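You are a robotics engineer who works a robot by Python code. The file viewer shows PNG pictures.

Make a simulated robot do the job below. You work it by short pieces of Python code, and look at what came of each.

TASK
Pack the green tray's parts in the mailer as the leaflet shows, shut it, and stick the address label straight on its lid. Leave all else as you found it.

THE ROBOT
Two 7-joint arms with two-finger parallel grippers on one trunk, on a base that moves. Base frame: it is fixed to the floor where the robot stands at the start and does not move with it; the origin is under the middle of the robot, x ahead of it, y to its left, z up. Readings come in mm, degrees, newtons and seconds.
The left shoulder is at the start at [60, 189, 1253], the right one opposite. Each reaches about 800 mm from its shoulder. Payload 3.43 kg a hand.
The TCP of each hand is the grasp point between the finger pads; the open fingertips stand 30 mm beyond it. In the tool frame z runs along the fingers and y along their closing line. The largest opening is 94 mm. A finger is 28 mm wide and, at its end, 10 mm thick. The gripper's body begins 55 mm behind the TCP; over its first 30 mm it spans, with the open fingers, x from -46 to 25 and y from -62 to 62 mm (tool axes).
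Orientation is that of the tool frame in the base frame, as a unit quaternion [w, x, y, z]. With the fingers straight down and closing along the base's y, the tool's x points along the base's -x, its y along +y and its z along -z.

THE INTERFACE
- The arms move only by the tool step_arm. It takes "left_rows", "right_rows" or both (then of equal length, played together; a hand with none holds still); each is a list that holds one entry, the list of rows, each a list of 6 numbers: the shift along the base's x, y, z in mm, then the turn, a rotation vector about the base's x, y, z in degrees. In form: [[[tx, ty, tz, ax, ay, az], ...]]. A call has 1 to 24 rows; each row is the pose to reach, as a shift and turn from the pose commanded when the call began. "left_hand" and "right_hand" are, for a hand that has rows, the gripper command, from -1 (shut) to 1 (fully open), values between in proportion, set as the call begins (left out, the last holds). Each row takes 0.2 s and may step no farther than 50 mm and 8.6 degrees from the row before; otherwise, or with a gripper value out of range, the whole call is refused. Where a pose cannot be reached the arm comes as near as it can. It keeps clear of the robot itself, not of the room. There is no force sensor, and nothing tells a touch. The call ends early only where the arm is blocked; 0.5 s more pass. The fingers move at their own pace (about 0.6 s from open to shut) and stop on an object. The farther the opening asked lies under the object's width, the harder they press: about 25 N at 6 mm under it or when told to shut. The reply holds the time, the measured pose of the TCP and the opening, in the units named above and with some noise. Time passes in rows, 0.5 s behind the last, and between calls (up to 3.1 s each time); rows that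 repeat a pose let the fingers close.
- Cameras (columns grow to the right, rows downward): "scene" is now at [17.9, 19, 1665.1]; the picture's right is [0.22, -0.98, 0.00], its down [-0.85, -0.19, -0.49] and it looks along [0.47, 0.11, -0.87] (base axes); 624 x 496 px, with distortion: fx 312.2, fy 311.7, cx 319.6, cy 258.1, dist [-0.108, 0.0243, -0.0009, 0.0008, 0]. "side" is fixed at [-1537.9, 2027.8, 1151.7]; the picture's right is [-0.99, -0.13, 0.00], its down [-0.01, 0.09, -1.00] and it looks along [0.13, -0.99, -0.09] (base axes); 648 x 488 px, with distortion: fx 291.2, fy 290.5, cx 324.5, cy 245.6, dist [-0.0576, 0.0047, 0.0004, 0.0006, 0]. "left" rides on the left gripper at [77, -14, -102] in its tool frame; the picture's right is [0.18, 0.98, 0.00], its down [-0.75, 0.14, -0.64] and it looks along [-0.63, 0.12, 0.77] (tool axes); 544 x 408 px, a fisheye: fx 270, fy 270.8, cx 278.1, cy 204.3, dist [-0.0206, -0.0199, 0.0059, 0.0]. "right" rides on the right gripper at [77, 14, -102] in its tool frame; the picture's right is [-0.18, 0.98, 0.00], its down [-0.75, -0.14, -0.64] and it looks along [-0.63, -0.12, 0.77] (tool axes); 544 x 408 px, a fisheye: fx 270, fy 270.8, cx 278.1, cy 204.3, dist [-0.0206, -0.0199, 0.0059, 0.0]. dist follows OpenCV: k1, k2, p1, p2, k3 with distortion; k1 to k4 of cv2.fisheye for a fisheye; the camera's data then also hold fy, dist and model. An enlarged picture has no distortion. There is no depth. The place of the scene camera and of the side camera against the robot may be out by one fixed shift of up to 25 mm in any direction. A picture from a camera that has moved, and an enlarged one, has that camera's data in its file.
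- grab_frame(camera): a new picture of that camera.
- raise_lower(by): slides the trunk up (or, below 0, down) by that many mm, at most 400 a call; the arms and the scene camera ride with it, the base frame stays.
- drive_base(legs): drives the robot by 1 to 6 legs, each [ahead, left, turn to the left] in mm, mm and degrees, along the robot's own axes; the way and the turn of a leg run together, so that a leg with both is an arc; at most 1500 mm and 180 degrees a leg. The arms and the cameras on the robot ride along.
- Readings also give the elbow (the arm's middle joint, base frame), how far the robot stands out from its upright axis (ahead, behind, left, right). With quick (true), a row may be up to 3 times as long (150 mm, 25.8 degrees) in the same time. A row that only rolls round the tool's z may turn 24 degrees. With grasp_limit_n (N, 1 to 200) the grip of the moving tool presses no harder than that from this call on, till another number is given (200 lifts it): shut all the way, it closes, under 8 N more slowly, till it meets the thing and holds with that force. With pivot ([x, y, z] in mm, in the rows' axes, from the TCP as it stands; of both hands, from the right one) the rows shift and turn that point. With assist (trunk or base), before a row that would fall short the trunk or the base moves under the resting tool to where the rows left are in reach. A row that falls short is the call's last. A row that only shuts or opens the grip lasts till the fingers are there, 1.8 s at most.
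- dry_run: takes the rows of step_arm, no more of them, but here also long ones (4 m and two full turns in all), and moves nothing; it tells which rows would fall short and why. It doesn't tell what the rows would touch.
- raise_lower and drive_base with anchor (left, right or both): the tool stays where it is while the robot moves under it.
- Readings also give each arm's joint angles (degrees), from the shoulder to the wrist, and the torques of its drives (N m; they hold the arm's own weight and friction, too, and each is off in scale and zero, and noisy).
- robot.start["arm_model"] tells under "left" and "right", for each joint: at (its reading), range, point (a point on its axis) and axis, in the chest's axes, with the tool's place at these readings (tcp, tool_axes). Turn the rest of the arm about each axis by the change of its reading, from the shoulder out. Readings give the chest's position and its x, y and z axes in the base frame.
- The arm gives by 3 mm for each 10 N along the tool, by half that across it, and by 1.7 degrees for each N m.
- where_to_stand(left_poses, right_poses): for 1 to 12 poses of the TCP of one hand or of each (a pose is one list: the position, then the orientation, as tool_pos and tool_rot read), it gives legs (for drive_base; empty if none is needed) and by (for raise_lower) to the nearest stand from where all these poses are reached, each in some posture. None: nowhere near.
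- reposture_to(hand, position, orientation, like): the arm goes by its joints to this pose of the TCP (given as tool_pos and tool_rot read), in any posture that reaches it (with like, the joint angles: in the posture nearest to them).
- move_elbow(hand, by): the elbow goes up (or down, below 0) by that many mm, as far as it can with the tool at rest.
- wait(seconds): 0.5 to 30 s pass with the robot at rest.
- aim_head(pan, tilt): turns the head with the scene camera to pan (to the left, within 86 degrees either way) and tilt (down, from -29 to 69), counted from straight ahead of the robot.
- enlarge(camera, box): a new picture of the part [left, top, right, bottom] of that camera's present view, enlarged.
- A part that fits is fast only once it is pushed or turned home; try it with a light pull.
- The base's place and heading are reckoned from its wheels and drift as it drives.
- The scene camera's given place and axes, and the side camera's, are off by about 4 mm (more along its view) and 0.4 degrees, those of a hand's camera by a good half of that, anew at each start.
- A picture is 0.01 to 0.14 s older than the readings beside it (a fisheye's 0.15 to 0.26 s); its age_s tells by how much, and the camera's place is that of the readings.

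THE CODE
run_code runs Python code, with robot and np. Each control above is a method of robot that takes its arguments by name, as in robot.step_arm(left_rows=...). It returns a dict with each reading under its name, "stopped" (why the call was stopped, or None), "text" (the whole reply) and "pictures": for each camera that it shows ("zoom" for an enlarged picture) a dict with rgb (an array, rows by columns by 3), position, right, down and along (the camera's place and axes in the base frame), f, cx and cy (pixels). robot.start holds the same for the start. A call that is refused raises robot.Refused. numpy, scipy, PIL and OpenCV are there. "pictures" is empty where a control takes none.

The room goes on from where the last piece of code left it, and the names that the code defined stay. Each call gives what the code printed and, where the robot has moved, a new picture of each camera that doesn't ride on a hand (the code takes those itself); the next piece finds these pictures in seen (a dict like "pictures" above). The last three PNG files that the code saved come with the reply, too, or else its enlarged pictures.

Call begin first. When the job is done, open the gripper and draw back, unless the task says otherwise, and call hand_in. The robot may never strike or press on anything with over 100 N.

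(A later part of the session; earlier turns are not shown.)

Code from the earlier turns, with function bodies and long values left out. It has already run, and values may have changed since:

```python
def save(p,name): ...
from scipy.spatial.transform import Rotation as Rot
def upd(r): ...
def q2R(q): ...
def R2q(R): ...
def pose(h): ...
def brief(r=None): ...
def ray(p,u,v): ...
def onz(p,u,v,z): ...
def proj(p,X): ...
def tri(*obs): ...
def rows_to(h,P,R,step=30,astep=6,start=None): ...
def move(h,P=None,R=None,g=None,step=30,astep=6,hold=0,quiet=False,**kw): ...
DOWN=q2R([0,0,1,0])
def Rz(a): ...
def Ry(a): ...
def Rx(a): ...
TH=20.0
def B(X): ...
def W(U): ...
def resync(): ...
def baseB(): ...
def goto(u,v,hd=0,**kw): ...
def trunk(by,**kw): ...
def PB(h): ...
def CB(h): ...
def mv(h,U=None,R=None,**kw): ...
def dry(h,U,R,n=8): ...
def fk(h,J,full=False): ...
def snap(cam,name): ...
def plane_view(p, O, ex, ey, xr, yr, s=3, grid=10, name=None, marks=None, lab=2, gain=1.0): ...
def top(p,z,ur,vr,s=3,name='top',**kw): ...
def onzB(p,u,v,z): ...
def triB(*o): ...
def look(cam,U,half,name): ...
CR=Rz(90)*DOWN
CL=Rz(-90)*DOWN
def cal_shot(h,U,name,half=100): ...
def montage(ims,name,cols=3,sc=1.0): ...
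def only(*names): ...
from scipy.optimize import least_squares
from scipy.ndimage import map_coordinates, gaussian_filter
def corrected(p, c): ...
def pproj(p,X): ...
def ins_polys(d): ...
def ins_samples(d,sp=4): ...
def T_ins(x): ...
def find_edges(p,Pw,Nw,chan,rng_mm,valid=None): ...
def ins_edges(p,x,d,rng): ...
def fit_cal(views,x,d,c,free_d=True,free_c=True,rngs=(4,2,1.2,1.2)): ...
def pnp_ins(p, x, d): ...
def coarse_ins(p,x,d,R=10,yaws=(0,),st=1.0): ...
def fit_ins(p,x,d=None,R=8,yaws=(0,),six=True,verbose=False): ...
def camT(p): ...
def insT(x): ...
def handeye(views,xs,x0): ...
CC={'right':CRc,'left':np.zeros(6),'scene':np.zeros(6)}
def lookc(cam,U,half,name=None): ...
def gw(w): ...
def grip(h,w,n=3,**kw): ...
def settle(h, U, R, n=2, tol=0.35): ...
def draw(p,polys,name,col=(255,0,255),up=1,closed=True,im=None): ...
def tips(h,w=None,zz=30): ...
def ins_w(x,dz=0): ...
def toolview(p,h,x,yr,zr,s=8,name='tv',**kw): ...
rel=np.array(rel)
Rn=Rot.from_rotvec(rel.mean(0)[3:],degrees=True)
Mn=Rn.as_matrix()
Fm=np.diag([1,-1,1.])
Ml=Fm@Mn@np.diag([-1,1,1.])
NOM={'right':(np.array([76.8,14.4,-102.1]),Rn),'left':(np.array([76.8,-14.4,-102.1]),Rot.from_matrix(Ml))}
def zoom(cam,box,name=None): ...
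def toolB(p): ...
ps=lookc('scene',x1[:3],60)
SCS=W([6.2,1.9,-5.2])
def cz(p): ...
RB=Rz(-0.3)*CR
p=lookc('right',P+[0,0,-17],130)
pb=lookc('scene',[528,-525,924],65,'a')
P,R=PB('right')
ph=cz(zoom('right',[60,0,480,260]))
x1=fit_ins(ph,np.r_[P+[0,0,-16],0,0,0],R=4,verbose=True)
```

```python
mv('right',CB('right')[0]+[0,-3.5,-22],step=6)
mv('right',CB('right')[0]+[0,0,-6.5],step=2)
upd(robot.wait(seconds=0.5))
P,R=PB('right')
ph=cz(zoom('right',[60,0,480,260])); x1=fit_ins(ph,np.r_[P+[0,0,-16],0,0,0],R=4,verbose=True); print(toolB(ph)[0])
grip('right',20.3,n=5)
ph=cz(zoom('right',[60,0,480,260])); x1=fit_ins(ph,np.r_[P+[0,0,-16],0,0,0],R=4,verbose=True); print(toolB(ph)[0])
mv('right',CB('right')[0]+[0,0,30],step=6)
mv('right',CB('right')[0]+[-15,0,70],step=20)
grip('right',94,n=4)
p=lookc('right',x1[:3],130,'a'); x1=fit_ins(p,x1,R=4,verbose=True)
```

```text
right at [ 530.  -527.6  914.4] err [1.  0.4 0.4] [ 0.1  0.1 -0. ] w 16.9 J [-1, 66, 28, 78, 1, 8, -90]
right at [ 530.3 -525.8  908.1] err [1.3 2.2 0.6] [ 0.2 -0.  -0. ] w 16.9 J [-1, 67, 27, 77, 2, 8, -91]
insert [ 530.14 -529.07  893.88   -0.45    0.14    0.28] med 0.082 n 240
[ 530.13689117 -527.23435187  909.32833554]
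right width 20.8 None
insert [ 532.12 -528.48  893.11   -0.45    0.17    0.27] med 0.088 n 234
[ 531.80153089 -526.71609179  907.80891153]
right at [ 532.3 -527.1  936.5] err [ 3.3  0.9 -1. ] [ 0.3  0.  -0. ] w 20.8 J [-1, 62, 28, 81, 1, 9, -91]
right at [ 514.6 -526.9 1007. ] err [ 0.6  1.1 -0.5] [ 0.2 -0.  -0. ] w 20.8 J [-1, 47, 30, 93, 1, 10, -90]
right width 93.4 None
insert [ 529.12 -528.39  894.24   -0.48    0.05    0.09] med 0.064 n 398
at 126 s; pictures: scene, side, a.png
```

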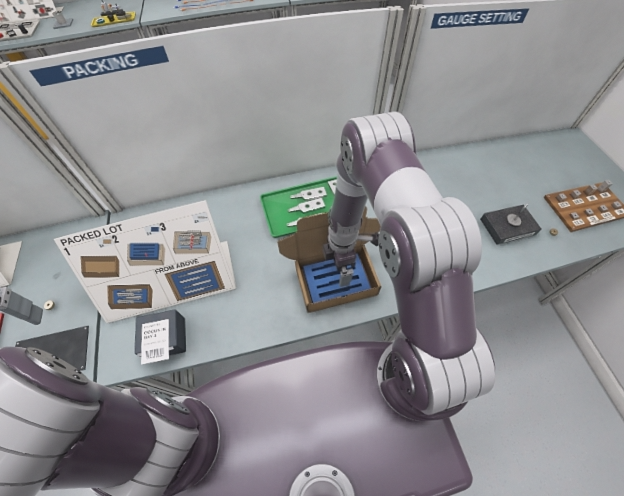

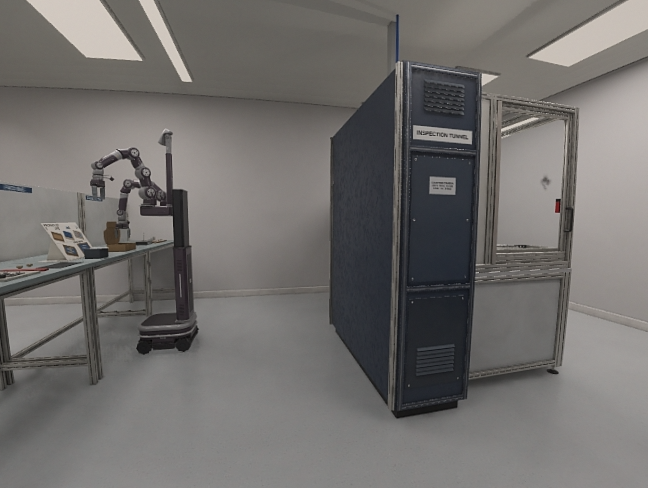

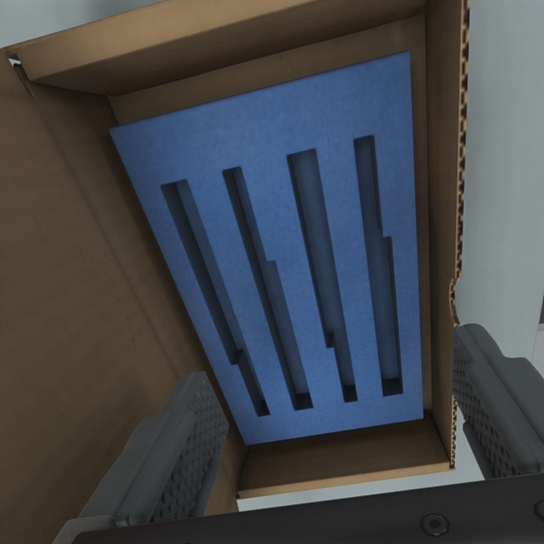

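```python
XI=x1.copy()
mv('right',[480,-540,1120],CR,step=30)
mv('right',[440,-640,1230],DOWN,step=40)
goto(100,-450)
print(PB('left')[0],PB('right')[0])
mv('left',[440,-150,1280],DOWN,step=40)
mv('left',[480,-420,1180],DOWN,step=40)
CALL=[]
def shotL(half=115):
    upd(robot.wait(seconds=0.5)); p=look('left',XI[:3],half,None); CALL.append(p); return p
mv('left',[500,-500,1060],DOWN); shotL()
mv('left',[500,-470,1060],CL); shotL()
mv('left',[500,-480,1000],CL); p=shotL(130)
save(p,'a.png')
r=upd(robot.aim_head(pan=-5,tilt=62))
```

```text
right at [ 481.9 -540.3 1119.5] err [ 1.9 -0.3 -0.5] [ 0.1 -0.3  0.1] w 93.4 J [1, 25, 28, 110, 1, 16, -92]
right at [ 443.3 -638.9 1231.2] err [3.3 1.1 1.2] [-0.2 -0.2  0. ] w 93.4 J [20, 8, 20, 118, 0, 33, -21]
base [ 101.5 -446.6   -0.5] stopped None out [401.0, 242.0, 516.0, 358.0]
[ 405.11111569    1.11082935 1325.8       ] [ 449.04335686 -748.31051954 1229.5       ]
left at [ 439.5 -150.1 1279.7] err [-0.5 -0.1 -0.3] [-0.3 -0.2 -0.1] w 94.0 J [23, 3, 14, 121, 0, 42, -23]
left at [ 478.7 -419.7 1179.9] err [-1.3  0.3 -0.1] [ 0.   0.  -0.2] w 94.0 J [-26, 21, 21, 109, 0, 29, 27]
left at [ 498.3 -498.7 1059.9] err [-1.7  1.3 -0.1] [0.1 0.1 0. ] w 94.0 J [-35, 45, 23, 90, 0, 22, 36]
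left at [ 500.2 -469.6 1060.4] err [0.2 0.4 0.4] [ 0.2  0.1 -0.4] w 94.0 J [-31, 43, 25, 92, 0, 20, -58]
left at [ 499.  -481.7 1000.7] err [-1.  -1.7  0.7] [ 0.2  0.1 -0.2] w 94.0 J [-33, 53, 26, 85, 0, 17, -56]
at 146 s; pictures: scene, side, a.png
```

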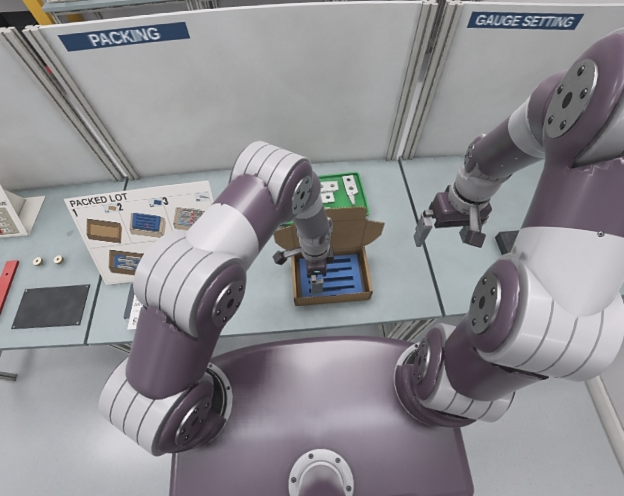

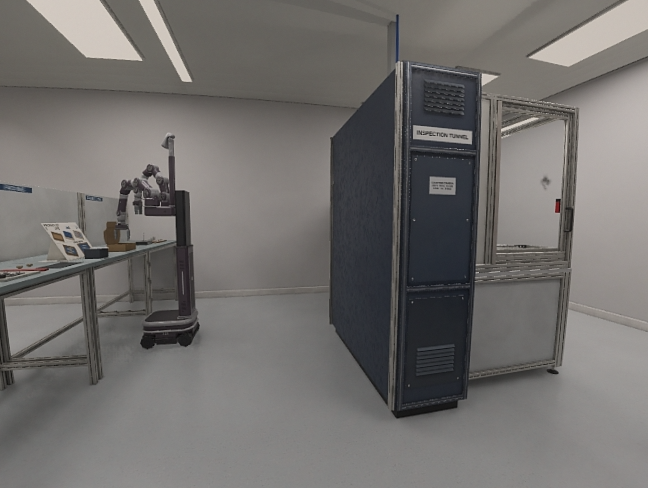

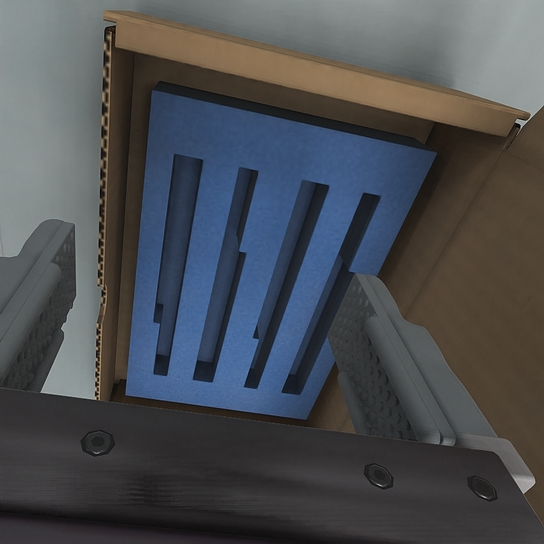

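```python
mv('left',[505,-520,1020],Rx(-20)*CL); shotL(125)
mv('left',[505,-490,1030],Rx(15)*CL); shotL(125)
mv('left',[500,-500,1040],Rz(-45)*DOWN); shotL(120)
mv('left',[500,-520,1020],DOWN); shotL(125)
mv('left',[500,-540,1040],Rz(45)*DOWN); shotL(120)
mv('left',[510,-560,1050],CR); shotL(115)
mv('left',[510,-560,1000],CR); shotL(130)
mv('left',[510,-560,1020],Rx(-15)*CR); shotL(130)
mv('left',[490,-540,1050],DOWN)
XL=[fit_ins(p,XI,R=9,verbose=True) for p in CALL]
XI2,CLc=handeye(CALL,XL,XL[1])
CC['left']=CLc
```

```text
left at [ 503.7 -518.7 1021.4] err [-1.3  1.3  1.4] [0.3 0.3 0.1] w 94.0 J [-28, 39, 50, 70, 59, 20, -117]
left at [ 505.4 -488.9 1030. ] err [0.4 1.1 0. ] [-0.1  0.2 -0.1] w 94.0 J [-39, 57, 17, 81, -20, 36, -34]
left at [ 498.  -499.4 1040.1] err [-2.   0.6  0.1] [0.  0.3 0.2] w 94.0 J [-35, 49, 22, 88, 1, 21, -10]
left at [ 499.7 -519.6 1018.9] err [-0.3  0.4 -1.1] [0.2 0.1 0.3] w 94.0 J [-37, 54, 22, 84, 0, 21, 38]
left at [ 498.4 -537.5 1040.9] err [-1.6  2.5  0.9] [-0.2  0.2  0.3] w 94.0 J [-39, 52, 21, 83, 0, 25, 84]
left at [ 509.  -558.5 1049.8] err [-1.   1.5 -0.2] [-0.1  0.1  0.1] w 94.0 J [-40, 53, 18, 78, 0, 30, 131]
left at [ 509.3 -559.7 1000.1] err [-0.7  0.3  0.1] [ 0.3  0.  -0.2] w 94.0 J [-40, 62, 17, 74, 0, 26, 131]
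left at [ 507.7 -558.1 1019.4] err [-2.3  1.9 -0.6] [ 0.1 -0.2 -0. ] w 94.0 J [-35, 51, 30, 77, 42, 18, 86]
left at [ 487.7 -538.8 1052.3] err [-2.3  1.2  2.3] [-0.1  0.   0. ] w 94.0 J [-40, 46, 27, 81, 0, 25, 41]
insert [ 526.56 -528.28  890.67   -0.38    0.15   -0.06] med 0.037 n 351
insert [ 530.45 -526.97  891.2    -0.24    0.33   -0.11] med 0.089 n 386
insert [ 529.74 -526.1   889.83   -0.35    0.28    0.03] med 0.086 n 373
insert [ 529.5  -527.66  891.51   -0.42    0.21   -0.12] med 0.06 n 380
insert [ 531.3  -525.95  892.56   -0.38    0.29    0.07] med 0.089 n 355
insert [ 528.62 -525.89  890.11   -0.3     0.24   -0.16] med 0.041 n 367
insert [ 528.67 -530.06  890.54   -0.51    0.02    0.02] med 0.04 n 339
insert [ 527.84 -529.6   890.94   -0.31   -0.27    0.05] med 0.072 n 392
insert [ 529.8  -532.9   890.4    -0.35   -0.33    0.06] med 0.101 n 395
insert [ 529.56 -531.4   890.42   -0.42   -0.14    0.12] med 0.1 n 378
insert [ 529.31 -531.07  890.23   -0.37   -0.21    0.28] med 0.092 n 350
insert [ 529.93 -529.05  892.74   -0.53    0.01   -0.04] c [-0.06  2.26 -0.27 -0.19 -0.19  0.05]
[[-0.91  0.32 -0.02  0.06 -0.21 -0.02]
 [-0.01 -0.56  0.53  0.12  0.01  0.12]
 [-0.6   0.52 -0.88  0.07  0.15  0.01]
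 [-0.63 -0.34  1.26 -0.01 -0.06 -0.07]
 [ 0.86  0.18  1.24  0.08  0.23  0.01]
 [ 0.14  1.09 -0.58  0.03 -0.21  0.06]
 [ 1.11 -1.4  -0.17 -0.06 -0.14 -0.15]
 [-0.08  0.9   0.23 -0.19 -0.1   0.05]
 [ 0.29 -1.39 -0.31 -0.14  0.03  0.02]
 [-0.01 -0.08 -0.27  0.05  0.09 -0.06]
 [-0.16  0.76 -1.02 -0.01  0.21  0.02]]
sd [0.16 0.17 0.97 0.15 0.03 0.03 0.33 0.64 0.77 0.03 0.09 0.11]
at 167 s; pictures: scene, side, 252_zoom.png, 256_zoom.png, 260_zoom.png
```

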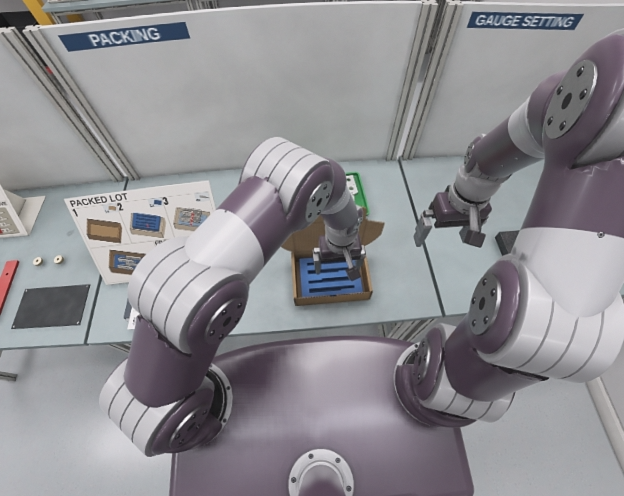

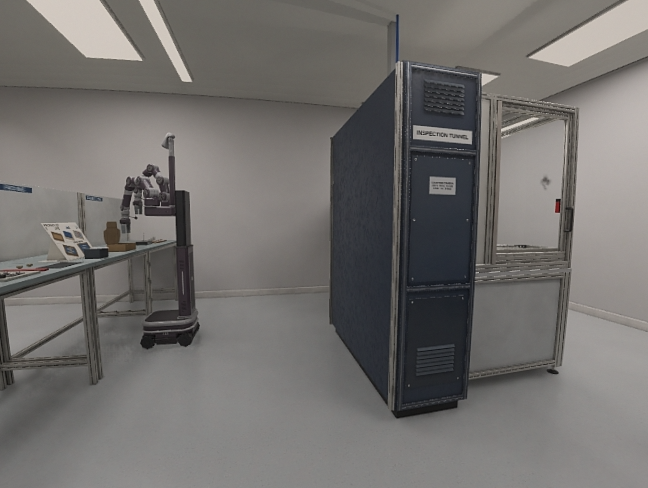

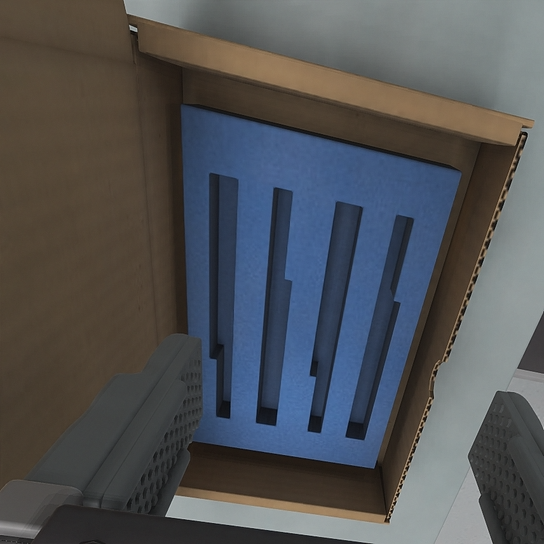

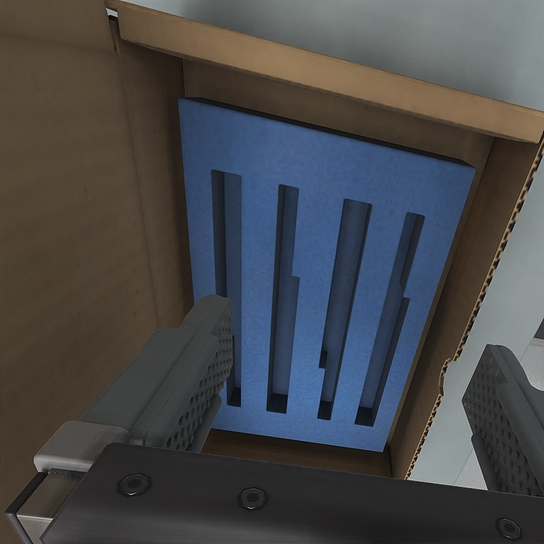

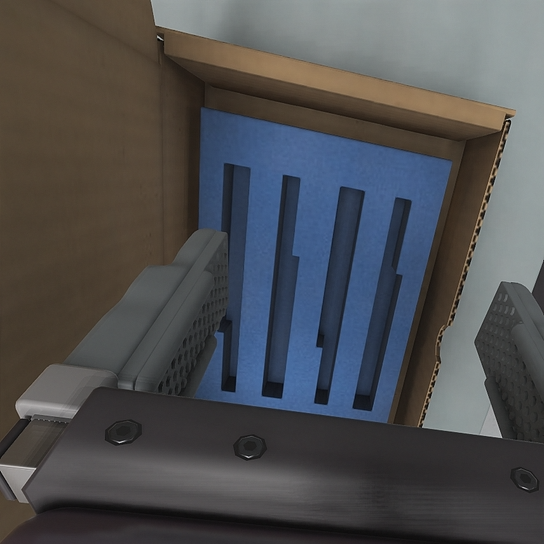

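```python
XI=XI2.copy()
def comp(A,Bp): return (A[0]+A[1].apply(Bp[0]),A[1]*Bp[1])
def inv(A): return (-A[1].inv().apply(A[0]),A[1].inv())
GR=(np.array([76,0,31.5]),DOWN); GL=(np.array([41,36,6.]),Rx(-90)*DOWN)
HO=(np.array([400,-450,1070.]),Rx(45))
def back(T,d): return (T[0]-T[1].apply([0,0,d]),T[1])
hr=comp(HO,GR); hl=comp(HO,GL); print(hr[0],hl[0])
mv('left',[450,-380,1180],DOWN,step=35)
mv('left',*back(hl,80),g=gw(36))
mv('right',[470,-600,1180],DOWN,step=35,g=gw(42))
mv('right',*hr)
dry('left',*hl)
```

```text
[ 476.         -472.27386361 1092.27386361] [ 441.         -428.78679656 1099.69848481]
left at [ 449.8 -377.7 1180.3] err [-0.2  2.3  0.3] [-0.4 -0.2  0.2] w 94.0 J [-21, 11, 31, 113, 0, 25, 22]
left at [ 439.7 -371.2 1156.3] err [-1.3  1.1  0. ] [-0.3 -0.1  0. ] w 35.8 J [8, 6, 61, 99, 69, 49, -71]
right at [ 469.7 -601.  1181.1] err [-0.3 -1.   1.1] [-0.1  0.   0. ] w 42.1 J [-8, 14, 27, 115, 0, 24, 7]
right at [ 475.4 -471.9 1093.5] err [-0.6  0.3  1.2] [-0.4 -0.2 -0. ] w 42.1 J [-5, 22, 61, 84, 82, 45, -73]
every row is in reach
at 175 s; pictures: scene, side
```

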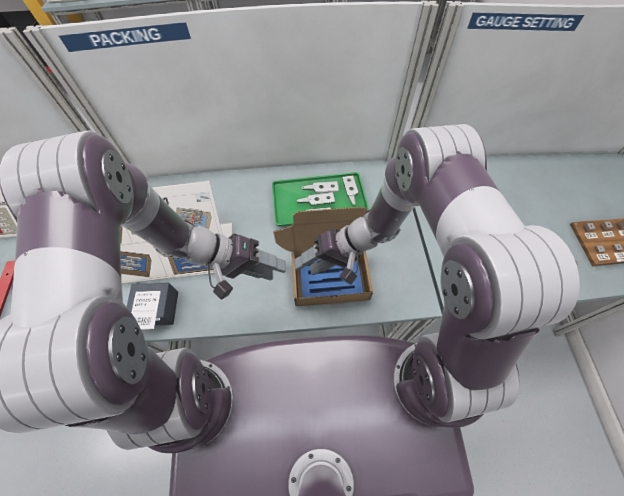

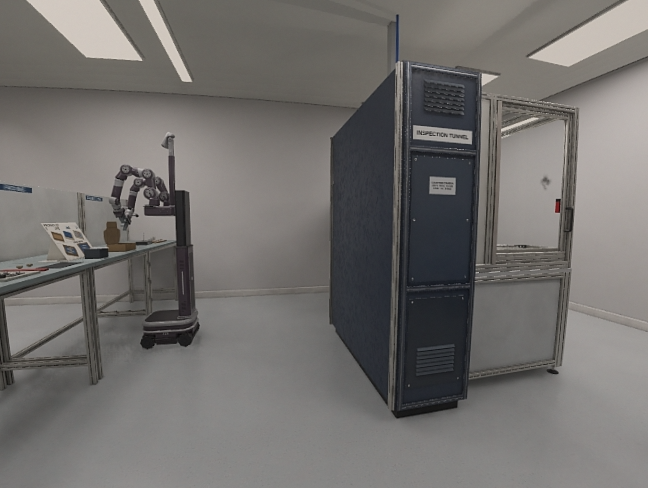

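```python
mv('left',*back(hl,30),step=15)
mv('left',*hl,step=6)
upd(robot.wait(seconds=0.5))
lookc('scene',hl[0],40,'a')
lookc('left',hl[0]+hl[1].apply([0,0,15]),110,'b')
lookc('right',hr[0]+hr[1].apply([10,0,15]),110,'c')
mv('left',*back(hl,80),step=15)
```

```text
left at [ 439.9 -405.6 1122.2] err [-1.1  2.   1.3] [-0.2 -0.  -0. ] w 35.8 J [1, 10, 66, 93, 80, 46, -75]
left at [ 440.5 -427.7 1101.2] err [-0.5  1.1  1.5] [-0.2 -0.  -0. ] w 35.8 J [-4, 13, 69, 89, 86, 45, -77]
left at [ 441.7 -370.6 1157.7] err [0.7 1.6 1.4] [-0.3 -0.1  0. ] w 35.8 J [8, 5, 61, 98, 69, 49, -70]
at 181 s; pictures: scene, side, a.png, b.png, c.png
```

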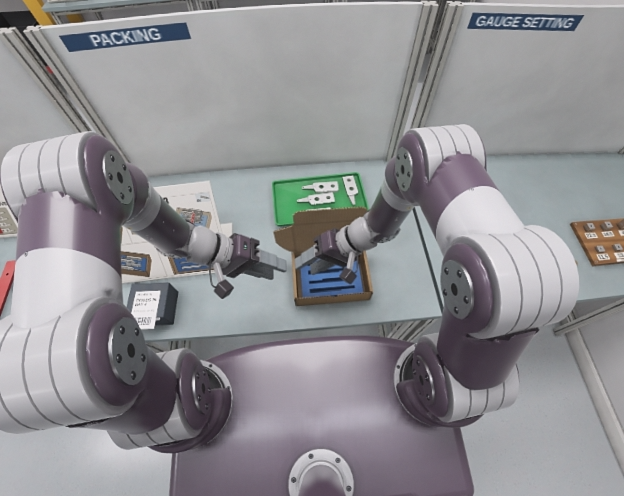

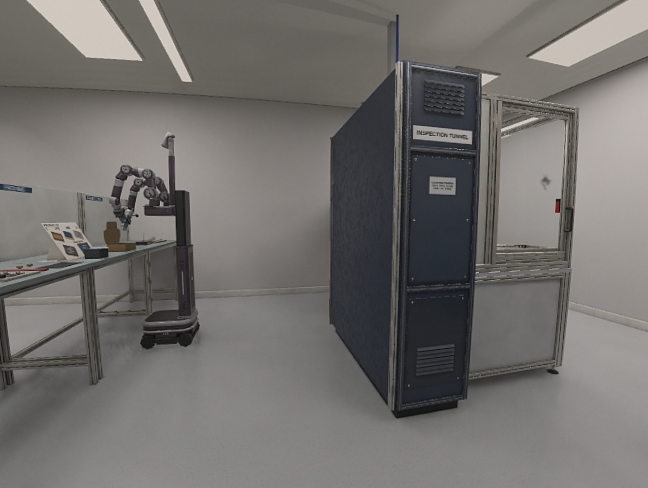

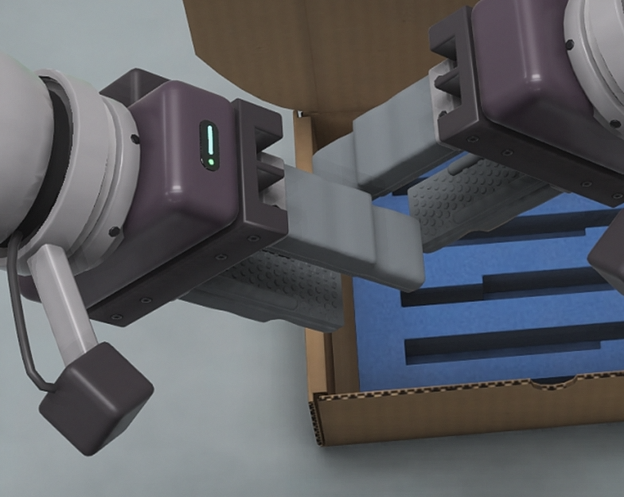

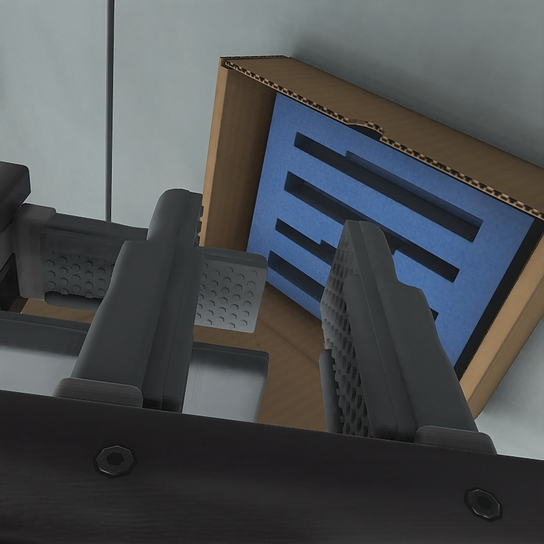

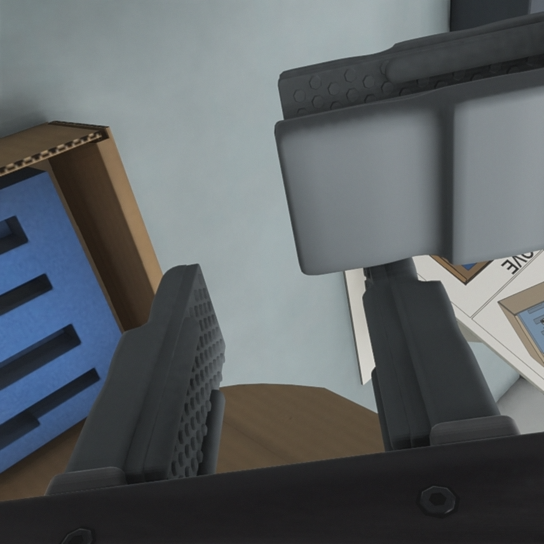

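```python
def carry(rg=None):
    u,v,_=baseB()
    mv('left',[u+330,v+230,1270],DOWN,step=40)
    mv('right',[u+350,v-170,1180],DOWN,step=35,g=rg)
    mv('right',[u+350,v-170,1265],CR,step=35)
carry(rg=1)
goto(345,-440)
mv('right',[830,-600,1230],CR,step=35)
mv('right',[835,-610,1040],CR,step=30)
upd(robot.wait(seconds=0.5))
t1=lookc('right',[840,-520,877],110,'a')
top(t1,878,(730,950),(-660,-410),s=4,name='b')
brief()
```

```text
left at [ 432.2 -215.1 1270.5] err [0.7 1.2 0.5] [-0.1  0.   0.1] w 35.8 J [11, -10, 33, 116, 0, 40, -10]
right at [ 451.4 -615.3 1180.3] err [-0.1  1.   0.3] [0.1 0.1 0. ] w 93.4 J [-5, 14, 24, 121, 0, 21, 4]
right at [ 451.1 -614.2 1265.6] err [-0.3  2.1  0.6] [ 0.1  0.1 -0. ] w 93.4 J [-5, 4, 17, 122, 0, 37, -85]
base [ 345.5 -445.7   -0.6] stopped None out [414.0, 256.0, 287.0, 267.0]
right at [ 830.2 -599.  1231.9] err [0.2 1.  1.9] [ 0.   0.  -0.2] w 93.4 J [-5, 30, 12, 92, 0, 45, -85]
right at [ 833.6 -607.8 1039.2] err [-1.4  2.2 -0.8] [ 0.   0.  -0.2] w 93.4 J [-4, 53, 21, 82, 0, 24, -87]
left [ 704.5   32.4 1270.4] z [ 0.    -0.002 -1.   ] y [-0.344  0.939 -0.002] w 35.8 J [10.6, -9.8, 32.9, 116.6, 0.2, 40.2, -10.0]
right [ 991.7 -285.9 1039.2] z [ 0. -0. -1.] y [-0.941 -0.339  0.   ] w 93.4 J [-4.0, 52.8, 20.9, 82.0, 0.2, 24.3, -86.8]
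stopped None t 196.0 base [476.9, -300.8, 19.4] chest [477.4, -298.7, 1370.9]
at 196 s; pictures: scene, side, a.png, b.png
```

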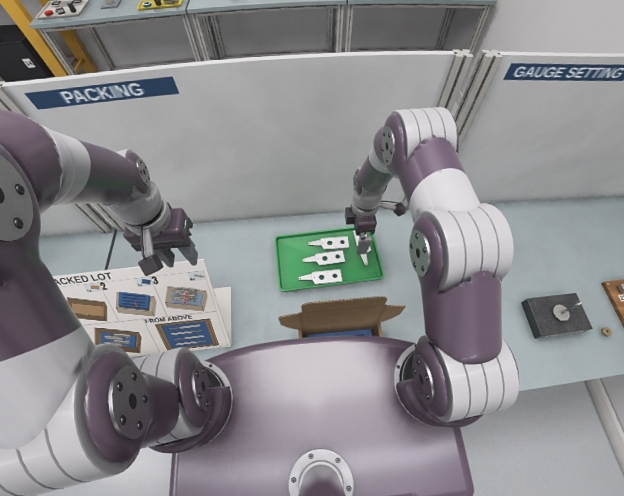

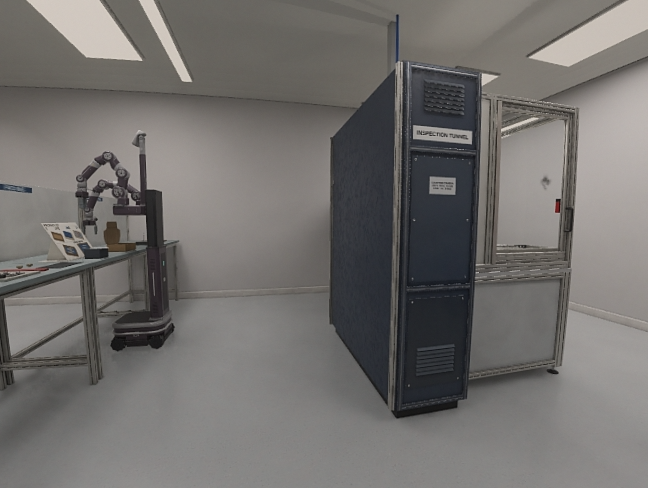

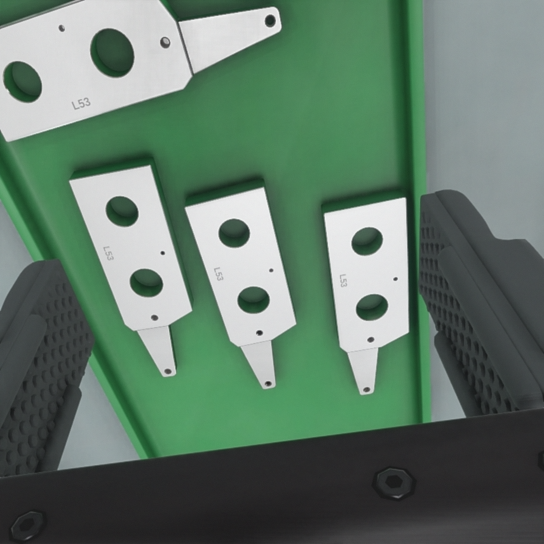

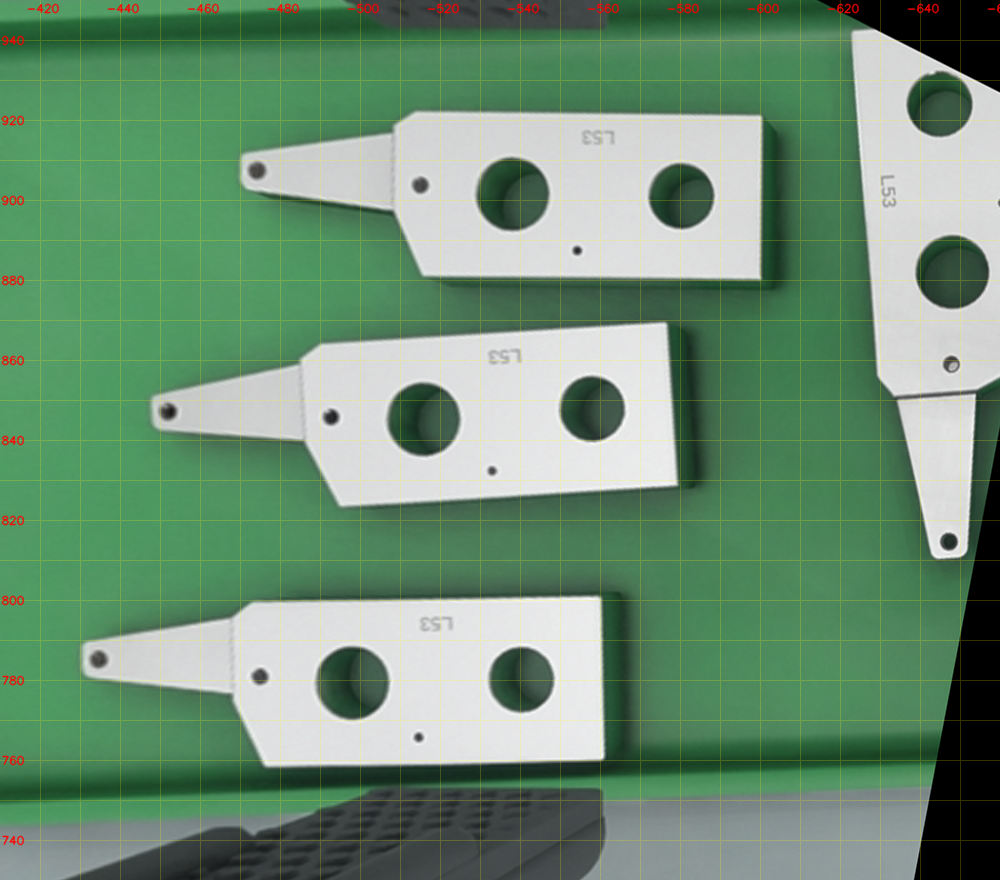

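```python
mv('right',[770,-500,980],CR,step=30)
upd(robot.wait(seconds=0.5))
t2=lookc('right',[775,-510,877],110,'a')
top(t2,878,(725,870),(-620,-410),s=4.5,name='b')
ts=lookc('scene',[840,-520,877],60)
top(ts,878,(725,950),(-700,-410),s=3.2,name='c')
```

```text
right at [ 767.7 -497.9  980. ] err [-2.3  2.1  0. ] [ 0.   0.  -0.2] w 93.4 J [-21, 57, 27, 84, 0, 13, -70]
at 199 s; pictures: scene, side, a.png, b.png, c.png
```

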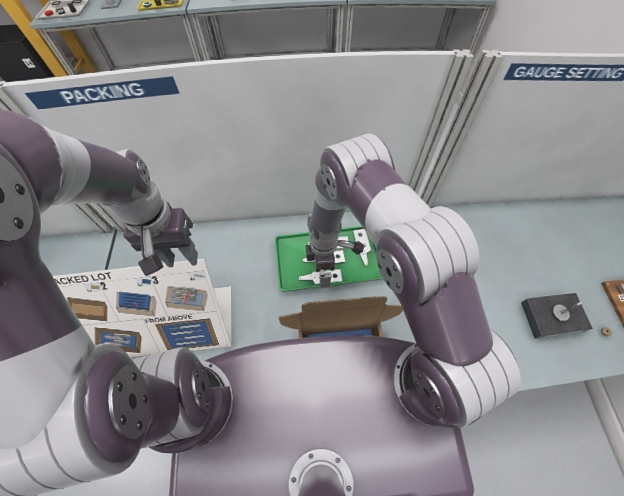

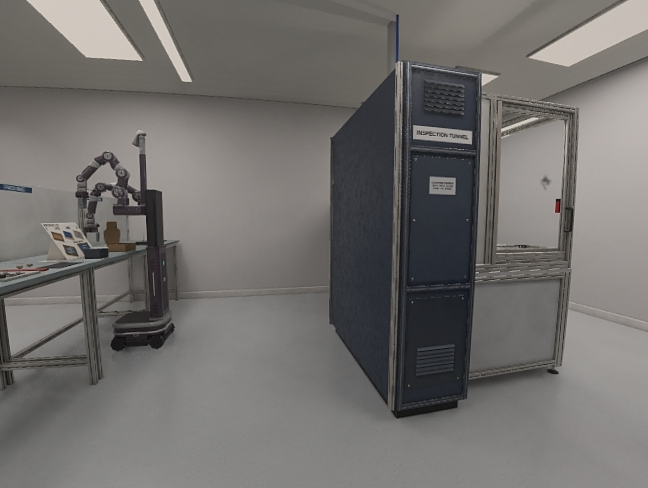

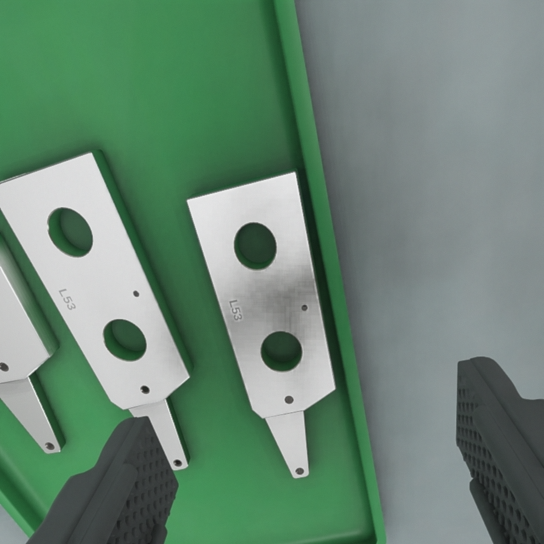

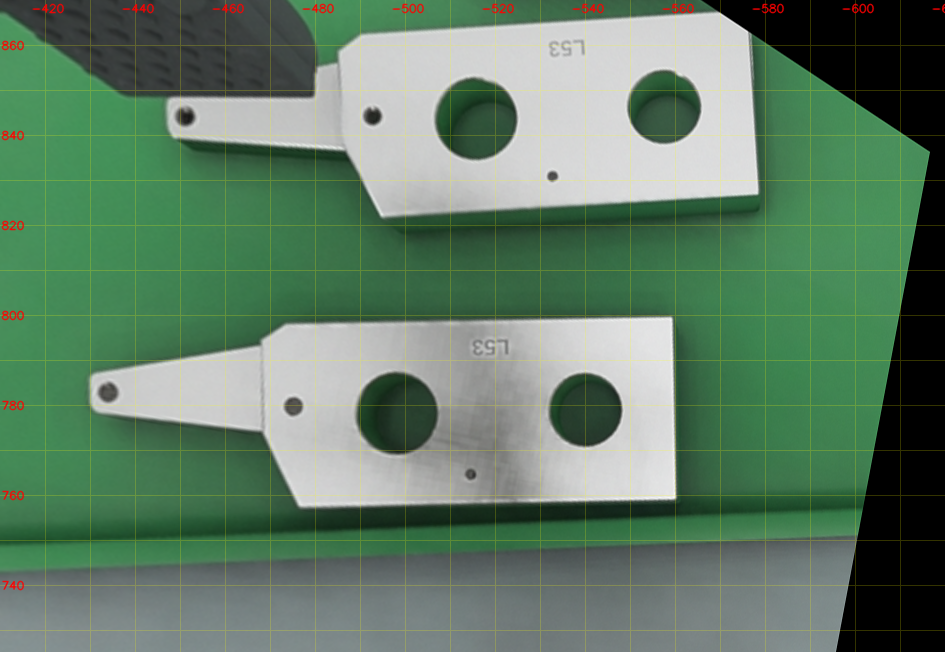

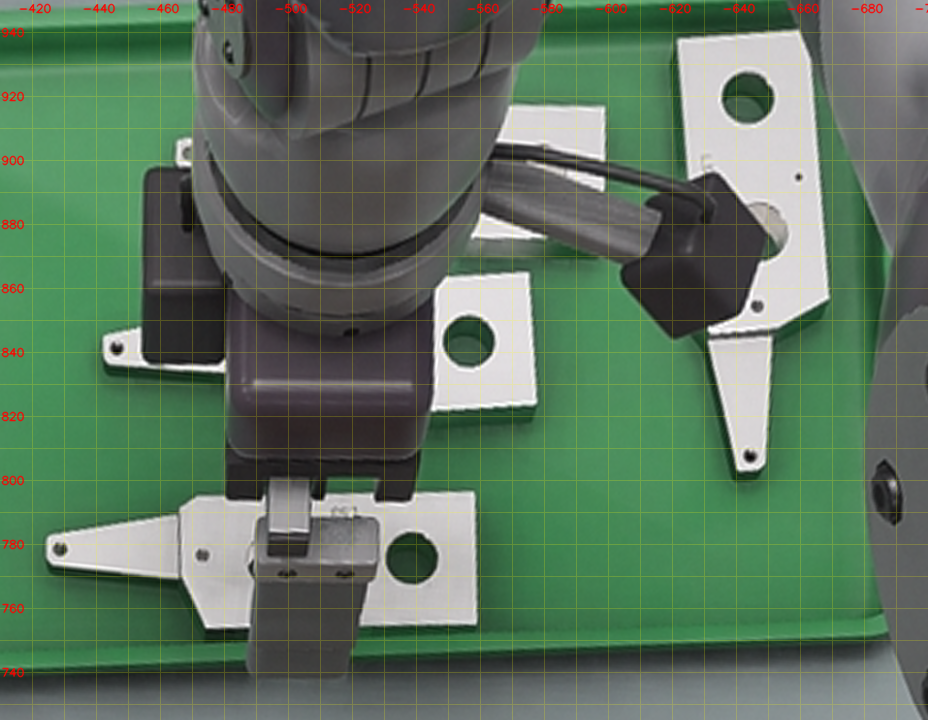

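```python
DP0=[92,20.5,83.5,4,86.5,-17,20,8,62,9.1,0]
def part_outline(d):
    Lb,hw,c1,w1,c2,w2=d[:6]
    return [(0,-hw),(c2,-hw),(Lb,w2),(Lb,w1),(c1,hw),(0,hw)]
def part_samples(d):
    poly=np.array(part_outline(d));P=[];N=[]
    for j,n in zip(range(6),(28,2,0,5,28,14)):
        a,b=poly[j],poly[(j+1)%6];t=(b-a)/np.linalg.norm(b-a);L=np.linalg.norm(b-a)
        for f in np.linspace(2/L,1-2/L,n): P.append(np.r_[a+(b-a)*f,0]);N.append([-t[1],t[0],0])
    for s,r in ((d[6],d[7]),(d[8],d[9])):
        for a in np.arange(0,360,15):
            n=np.array([np.cos(np.radians(a)),np.sin(np.radians(a)),0]);P.append(np.array([s,d[10],0])+r*n);N.append(n)
    return np.array(P),np.array(N)
def fit_part(p,T0,d=None,free='all',R=4,fit_d=False,name=None,face=None):
    # T0: pose of the top face (origin at the middle of the back end), bench frame
    d=np.array(DP if d is None else d,float); im=p['rgb'].astype(float); chan=im.min(2) if face is None else face(im)
    idx={'all':[0,1,2,3,4,5],'plane':[0,1,5],'z':[0,1,2,5]}[free]
    def T(z):
        x=np.zeros(6);x[idx]=z[:len(idx)]; Rr=Rot.from_rotvec(x[3:],degrees=True); c=np.array([45,0,0.])
        return comp(T0,(x[:3]+c-Rr.apply(c),Rr))
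    def PW(z,dd):
        P,N=part_samples(dd);t,Rr=T(z); return W(Rr.apply(P)+t),W(Rr.apply(N))
    z=np.zeros(len(idx)); cg=gaussian_filter(chan,1); best=(-1e9,z)
    for dy in (-3,-1.5,0,1.5,3):
      for a in np.arange(-R,R+.1):
        for b in np.arange(-R,R+.1):
            zz=np.zeros(len(idx));zz[0]=a;zz[1]=b;zz[-1]=dy;Pw,Nw=PW(zz,d)
            s=np.sum(map_coordinates(cg,pproj(p,Pw+Nw).T[::-1],order=1,mode='nearest')-map_coordinates(cg,pproj(p,Pw-Nw).T[::-1],order=1,mode='nearest'))
            if s>best[0]:best=(s,zz)
    z=best[1]; q=dict(p,nrm=W(T0[1].apply([0,0,1.])))
    for rng in (2,1.2,1.0):
        Pw,Nw=PW(z,d); E,n,sc,ok=find_edges(q,Pw,Nw,chan,rng,lambda i,lo,hi:hi-lo>20)
        def res(y):
            dd=y[len(idx):] if fit_d else d
            return np.r_[(np.sum((pproj(p,PW(y,dd)[0])-E)*n,1)/sc)[ok],(dd-d)*0.05]
        s=least_squares(res,np.r_[z,d] if fit_d else z,loss='soft_l1',f_scale=0.15); z=s.x[:len(idx)]
        if fit_d: d=s.x[len(idx):]
    t,Rr=T(z); print('part',np.round(t,2),'eul',np.round(Rr.as_euler('xyz',degrees=True),2),'med',round(np.median(np.abs(s.fun)),3),'n',ok.sum(),np.round(d,2) if fit_d else '')
    if name: draw(p,[Rr.apply(np.c_[np.array(part_outline(d)),np.zeros(6)])+t],name,up=1.4)
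    return ((t,Rr),d) if fit_d else (t,Rr)
DP=DP0
T3,DP=fit_part(t2,(np.array([779.3,-559.7,878]),Rz(91)),free='plane',fit_d=True)
for q in (t1,t2):
    fit_part(q,T3,free='all'); T2=fit_part(q,(np.array([848,-577.5,878]),Rz(93.5)),free='all')
T1=fit_part(t1,(np.array([900.5,-600,878]),Rz(89.3)),free='all')
# back end face of part 3 seen from t1: thickness and tray floor
T3a=fit_part(t1,T3,free='plane')
plane_view(t1,T3a[0],T3a[1].apply([0,1,0]),[0,0,1],(-30,30),(10,-25),s=12,name='a',grid=5,gain=1.5)
```

```text
part [ 779.38 -559.79  878.  ] eul [ 0.   0.  91.1] med 0.021 n 125 [ 91.56  20.4   83.91   3.82  86.02 -16.89  19.78   8.07  61.71   9.03  -0.02]
part [ 780.95 -562.03  881.27] eul [-0.43  0.06 91.05] med 0.071 n 125 
part [ 849.   -578.42  879.24] eul [-0.09 -0.24 93.63] med 0.021 n 125 
part [ 779.41 -559.76  877.68] eul [-0.28 -0.21 91.13] med 0.021 n 125 
part [ 847.13 -577.31  878.61] eul [-0.29  0.39 93.35] med 0.028 n 120 
part [ 900.19 -600.87  879.97] eul [-0.09  0.04 89.37] med 0.036 n 125 
part [ 780.52 -560.01  878.  ] eul [ 0.    0.   91.08] med 0.182 n 125
at 199 s; pictures: a.png
```

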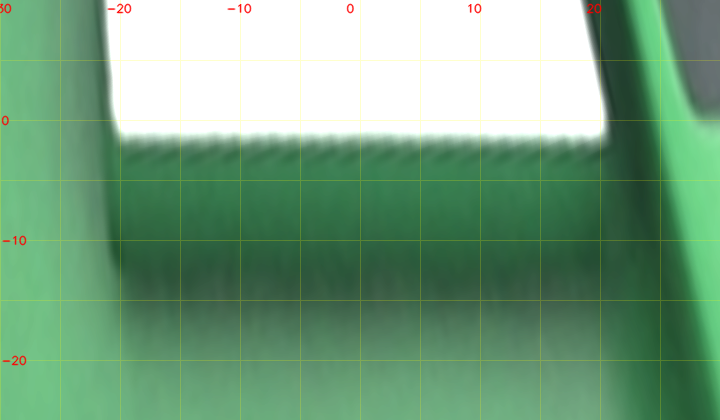

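```python
SG=75
def yawof(R): return R.as_euler('xyz',degrees=True)[2]
def hover_part(T,w=49,name='a'):
    G=comp((np.r_[T[0][:2],878],Rz(yawof(T[1]))),(np.array([SG,0,20.5]),DOWN))
    mv('right',G[0]+[0,0,70],G[1],g=gw(w),step=25,grasp_limit_n=200)
    mv('right',G[0]+[0,0,25],G[1],step=12)
    upd(robot.wait(seconds=0.5))
    p=lookc('right',T[0]+T[1].apply([45,0,0]),125)
    Tn=fit_part(p,(np.r_[T[0][:2],878],Rz(yawof(T[1]))),free='z',R=5)
    tl=toolB(p); Gn=comp(Tn,(np.array([SG,0,20.5]),DOWN))
    d=Gn[0]-tl[0]; da=(Gn[1]*tl[1].inv()).as_rotvec(degrees=True)
    print('to go',np.round(d,2),np.round(da,2))
    fp=[Gn[0]+Gn[1].apply([[14,s*w/2,20.5],[-14,s*w/2,20.5],[-14,s*(w/2+11),20.5],[14,s*(w/2+11),20.5]]) for s in(1,-1)]
    draw(p,fp+[Tn[1].apply(np.c_[np.array(part_outline(DP)),np.zeros(6)])+Tn[0]],name,up=1.4)
    return Tn,d,da
T2n,d,da=hover_part(T2)
```

```text
right at [ 839.8 -502.2  967. ] err [-3.   0.2 -1.5] [-0.1  0.1 -0.3] w 48.8 J [-18, 68, 19, 68, 0, 25, -76]
right at [ 839.8 -500.5  922.7] err [-3.   1.9 -0.8] [-0.2 -0.1 -0.3] w 48.8 J [-18, 77, 18, 61, 0, 24, -76]
part [ 848.77 -576.88  878.95] eul [ 0.    0.   93.68] med 0.059 n 125 
to go [  5.54  -1.16 -25.58] [0.09 0.26 0.54]
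at 201 s; pictures: scene, side, a.png
```

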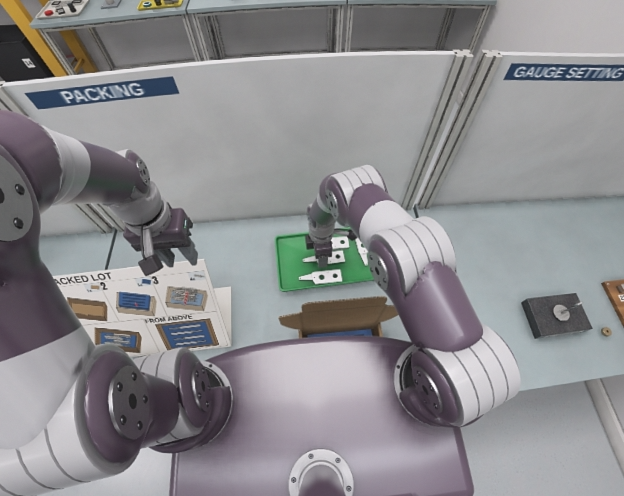

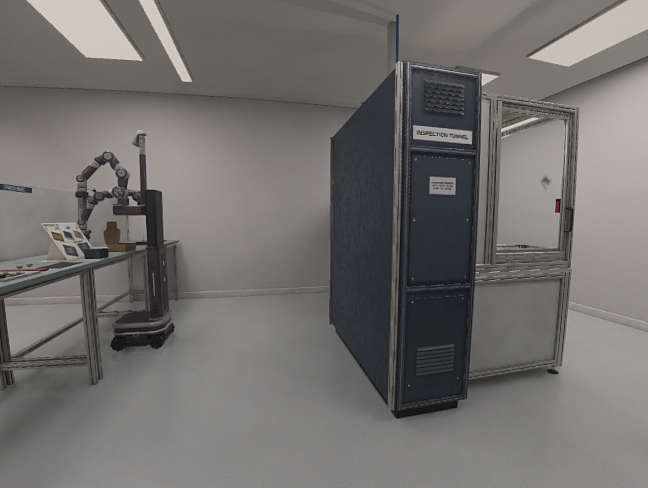

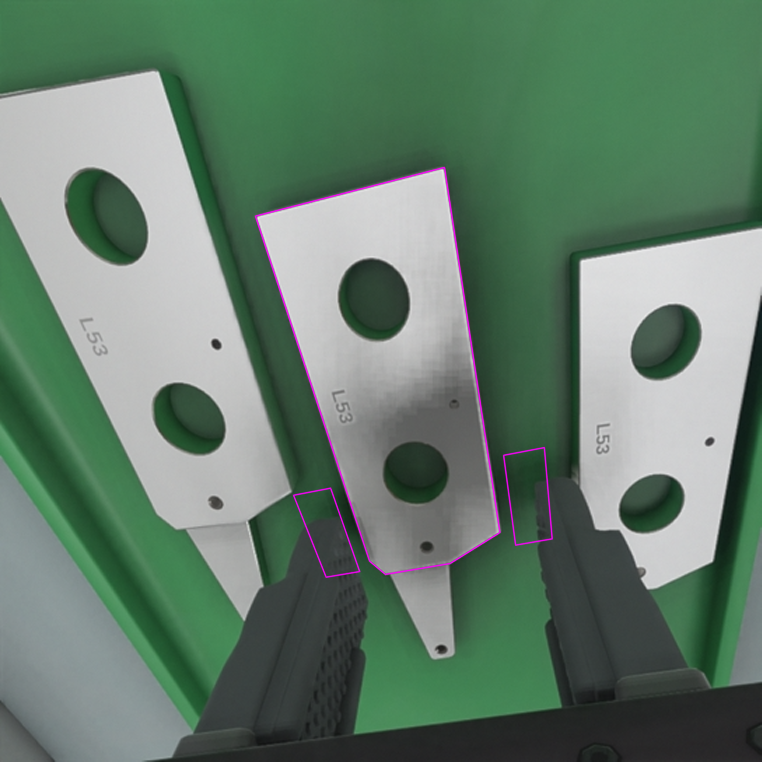

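```python
def rel_move(h,d,da=None,**kw):
    c,Rc=CB(h); return mv(h,c+np.array(d,float),Rc if da is None else Rot.from_rotvec(da,degrees=True)*Rc,**kw)
def inhand_right(name=None,guess=None):
    P,R=PB('right'); g=comp((P,R),guess or inv((np.array([SG,0,20.5]),DOWN)))
    p=lookc('right',g[0]+g[1].apply([45,0,0]),125)
    g=comp(toolB(p),guess or inv((np.array([SG,0,20.5]),DOWN)))
    T=fit_part(p,g,free='all',R=3,name=name)
    G=comp(inv(T),toolB(p)); print('tool in part frame',np.round(G[0],2),np.round((G[1]*DOWN.inv()).as_rotvec(degrees=True),2)); return G
def take(d,da):
    rel_move('right',[d[0],d[1],0],da)
    rel_move('right',[0,0,d[2]],step=6)
    upd(robot.wait(seconds=0.5)); inhand_right()
    grip('right',0,n=6)
    inhand_right()
    rel_move('right',[0,0,35],step=7); upd(robot.wait(seconds=1))
    return inhand_right('a')
G=take(d,da)
```

```text
right at [ 845.9 -501.5  923.4] err [-2.4  2.1 -0.1] [0.  0.1 0.2] w 48.8 J [-17, 78, 16, 59, 1, 26, -78]
right at [ 847.3 -503.1  900.1] err [-1.   0.5  2.2] [0.  0.1 0.2] w 48.8 J [-17, 84, 15, 54, 0, 27, -78]
part [ 849.   -577.18  876.63] eul [-0.54 -0.45 93.72] med 0.056 n 125 
tool in part frame [74.62 -2.22 21.76] [0.82 0.18 0.26]
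right width 41.4 None
part [ 849.74 -575.85  876.83] eul [ 0.03 -0.31 93.73] med 0.046 n 121 
tool in part frame [75.12 -0.47 21.92] [0.35 0.05 0.29]
right at [ 847.7 -502.4  933.2] err [-0.6  1.2  0.3] [0.  0.1 0.2] w 41.4 J [-17, 76, 17, 60, 1, 27, -78]
part [ 852.25 -577.28  911.31] eul [ 0.76  0.06 93.52] med 0.06 n 101 
tool in part frame [74.98 -0.12 21.96] [-0.28 -0.21  0.4 ]
at 208 s; pictures: scene, side, a.png
```

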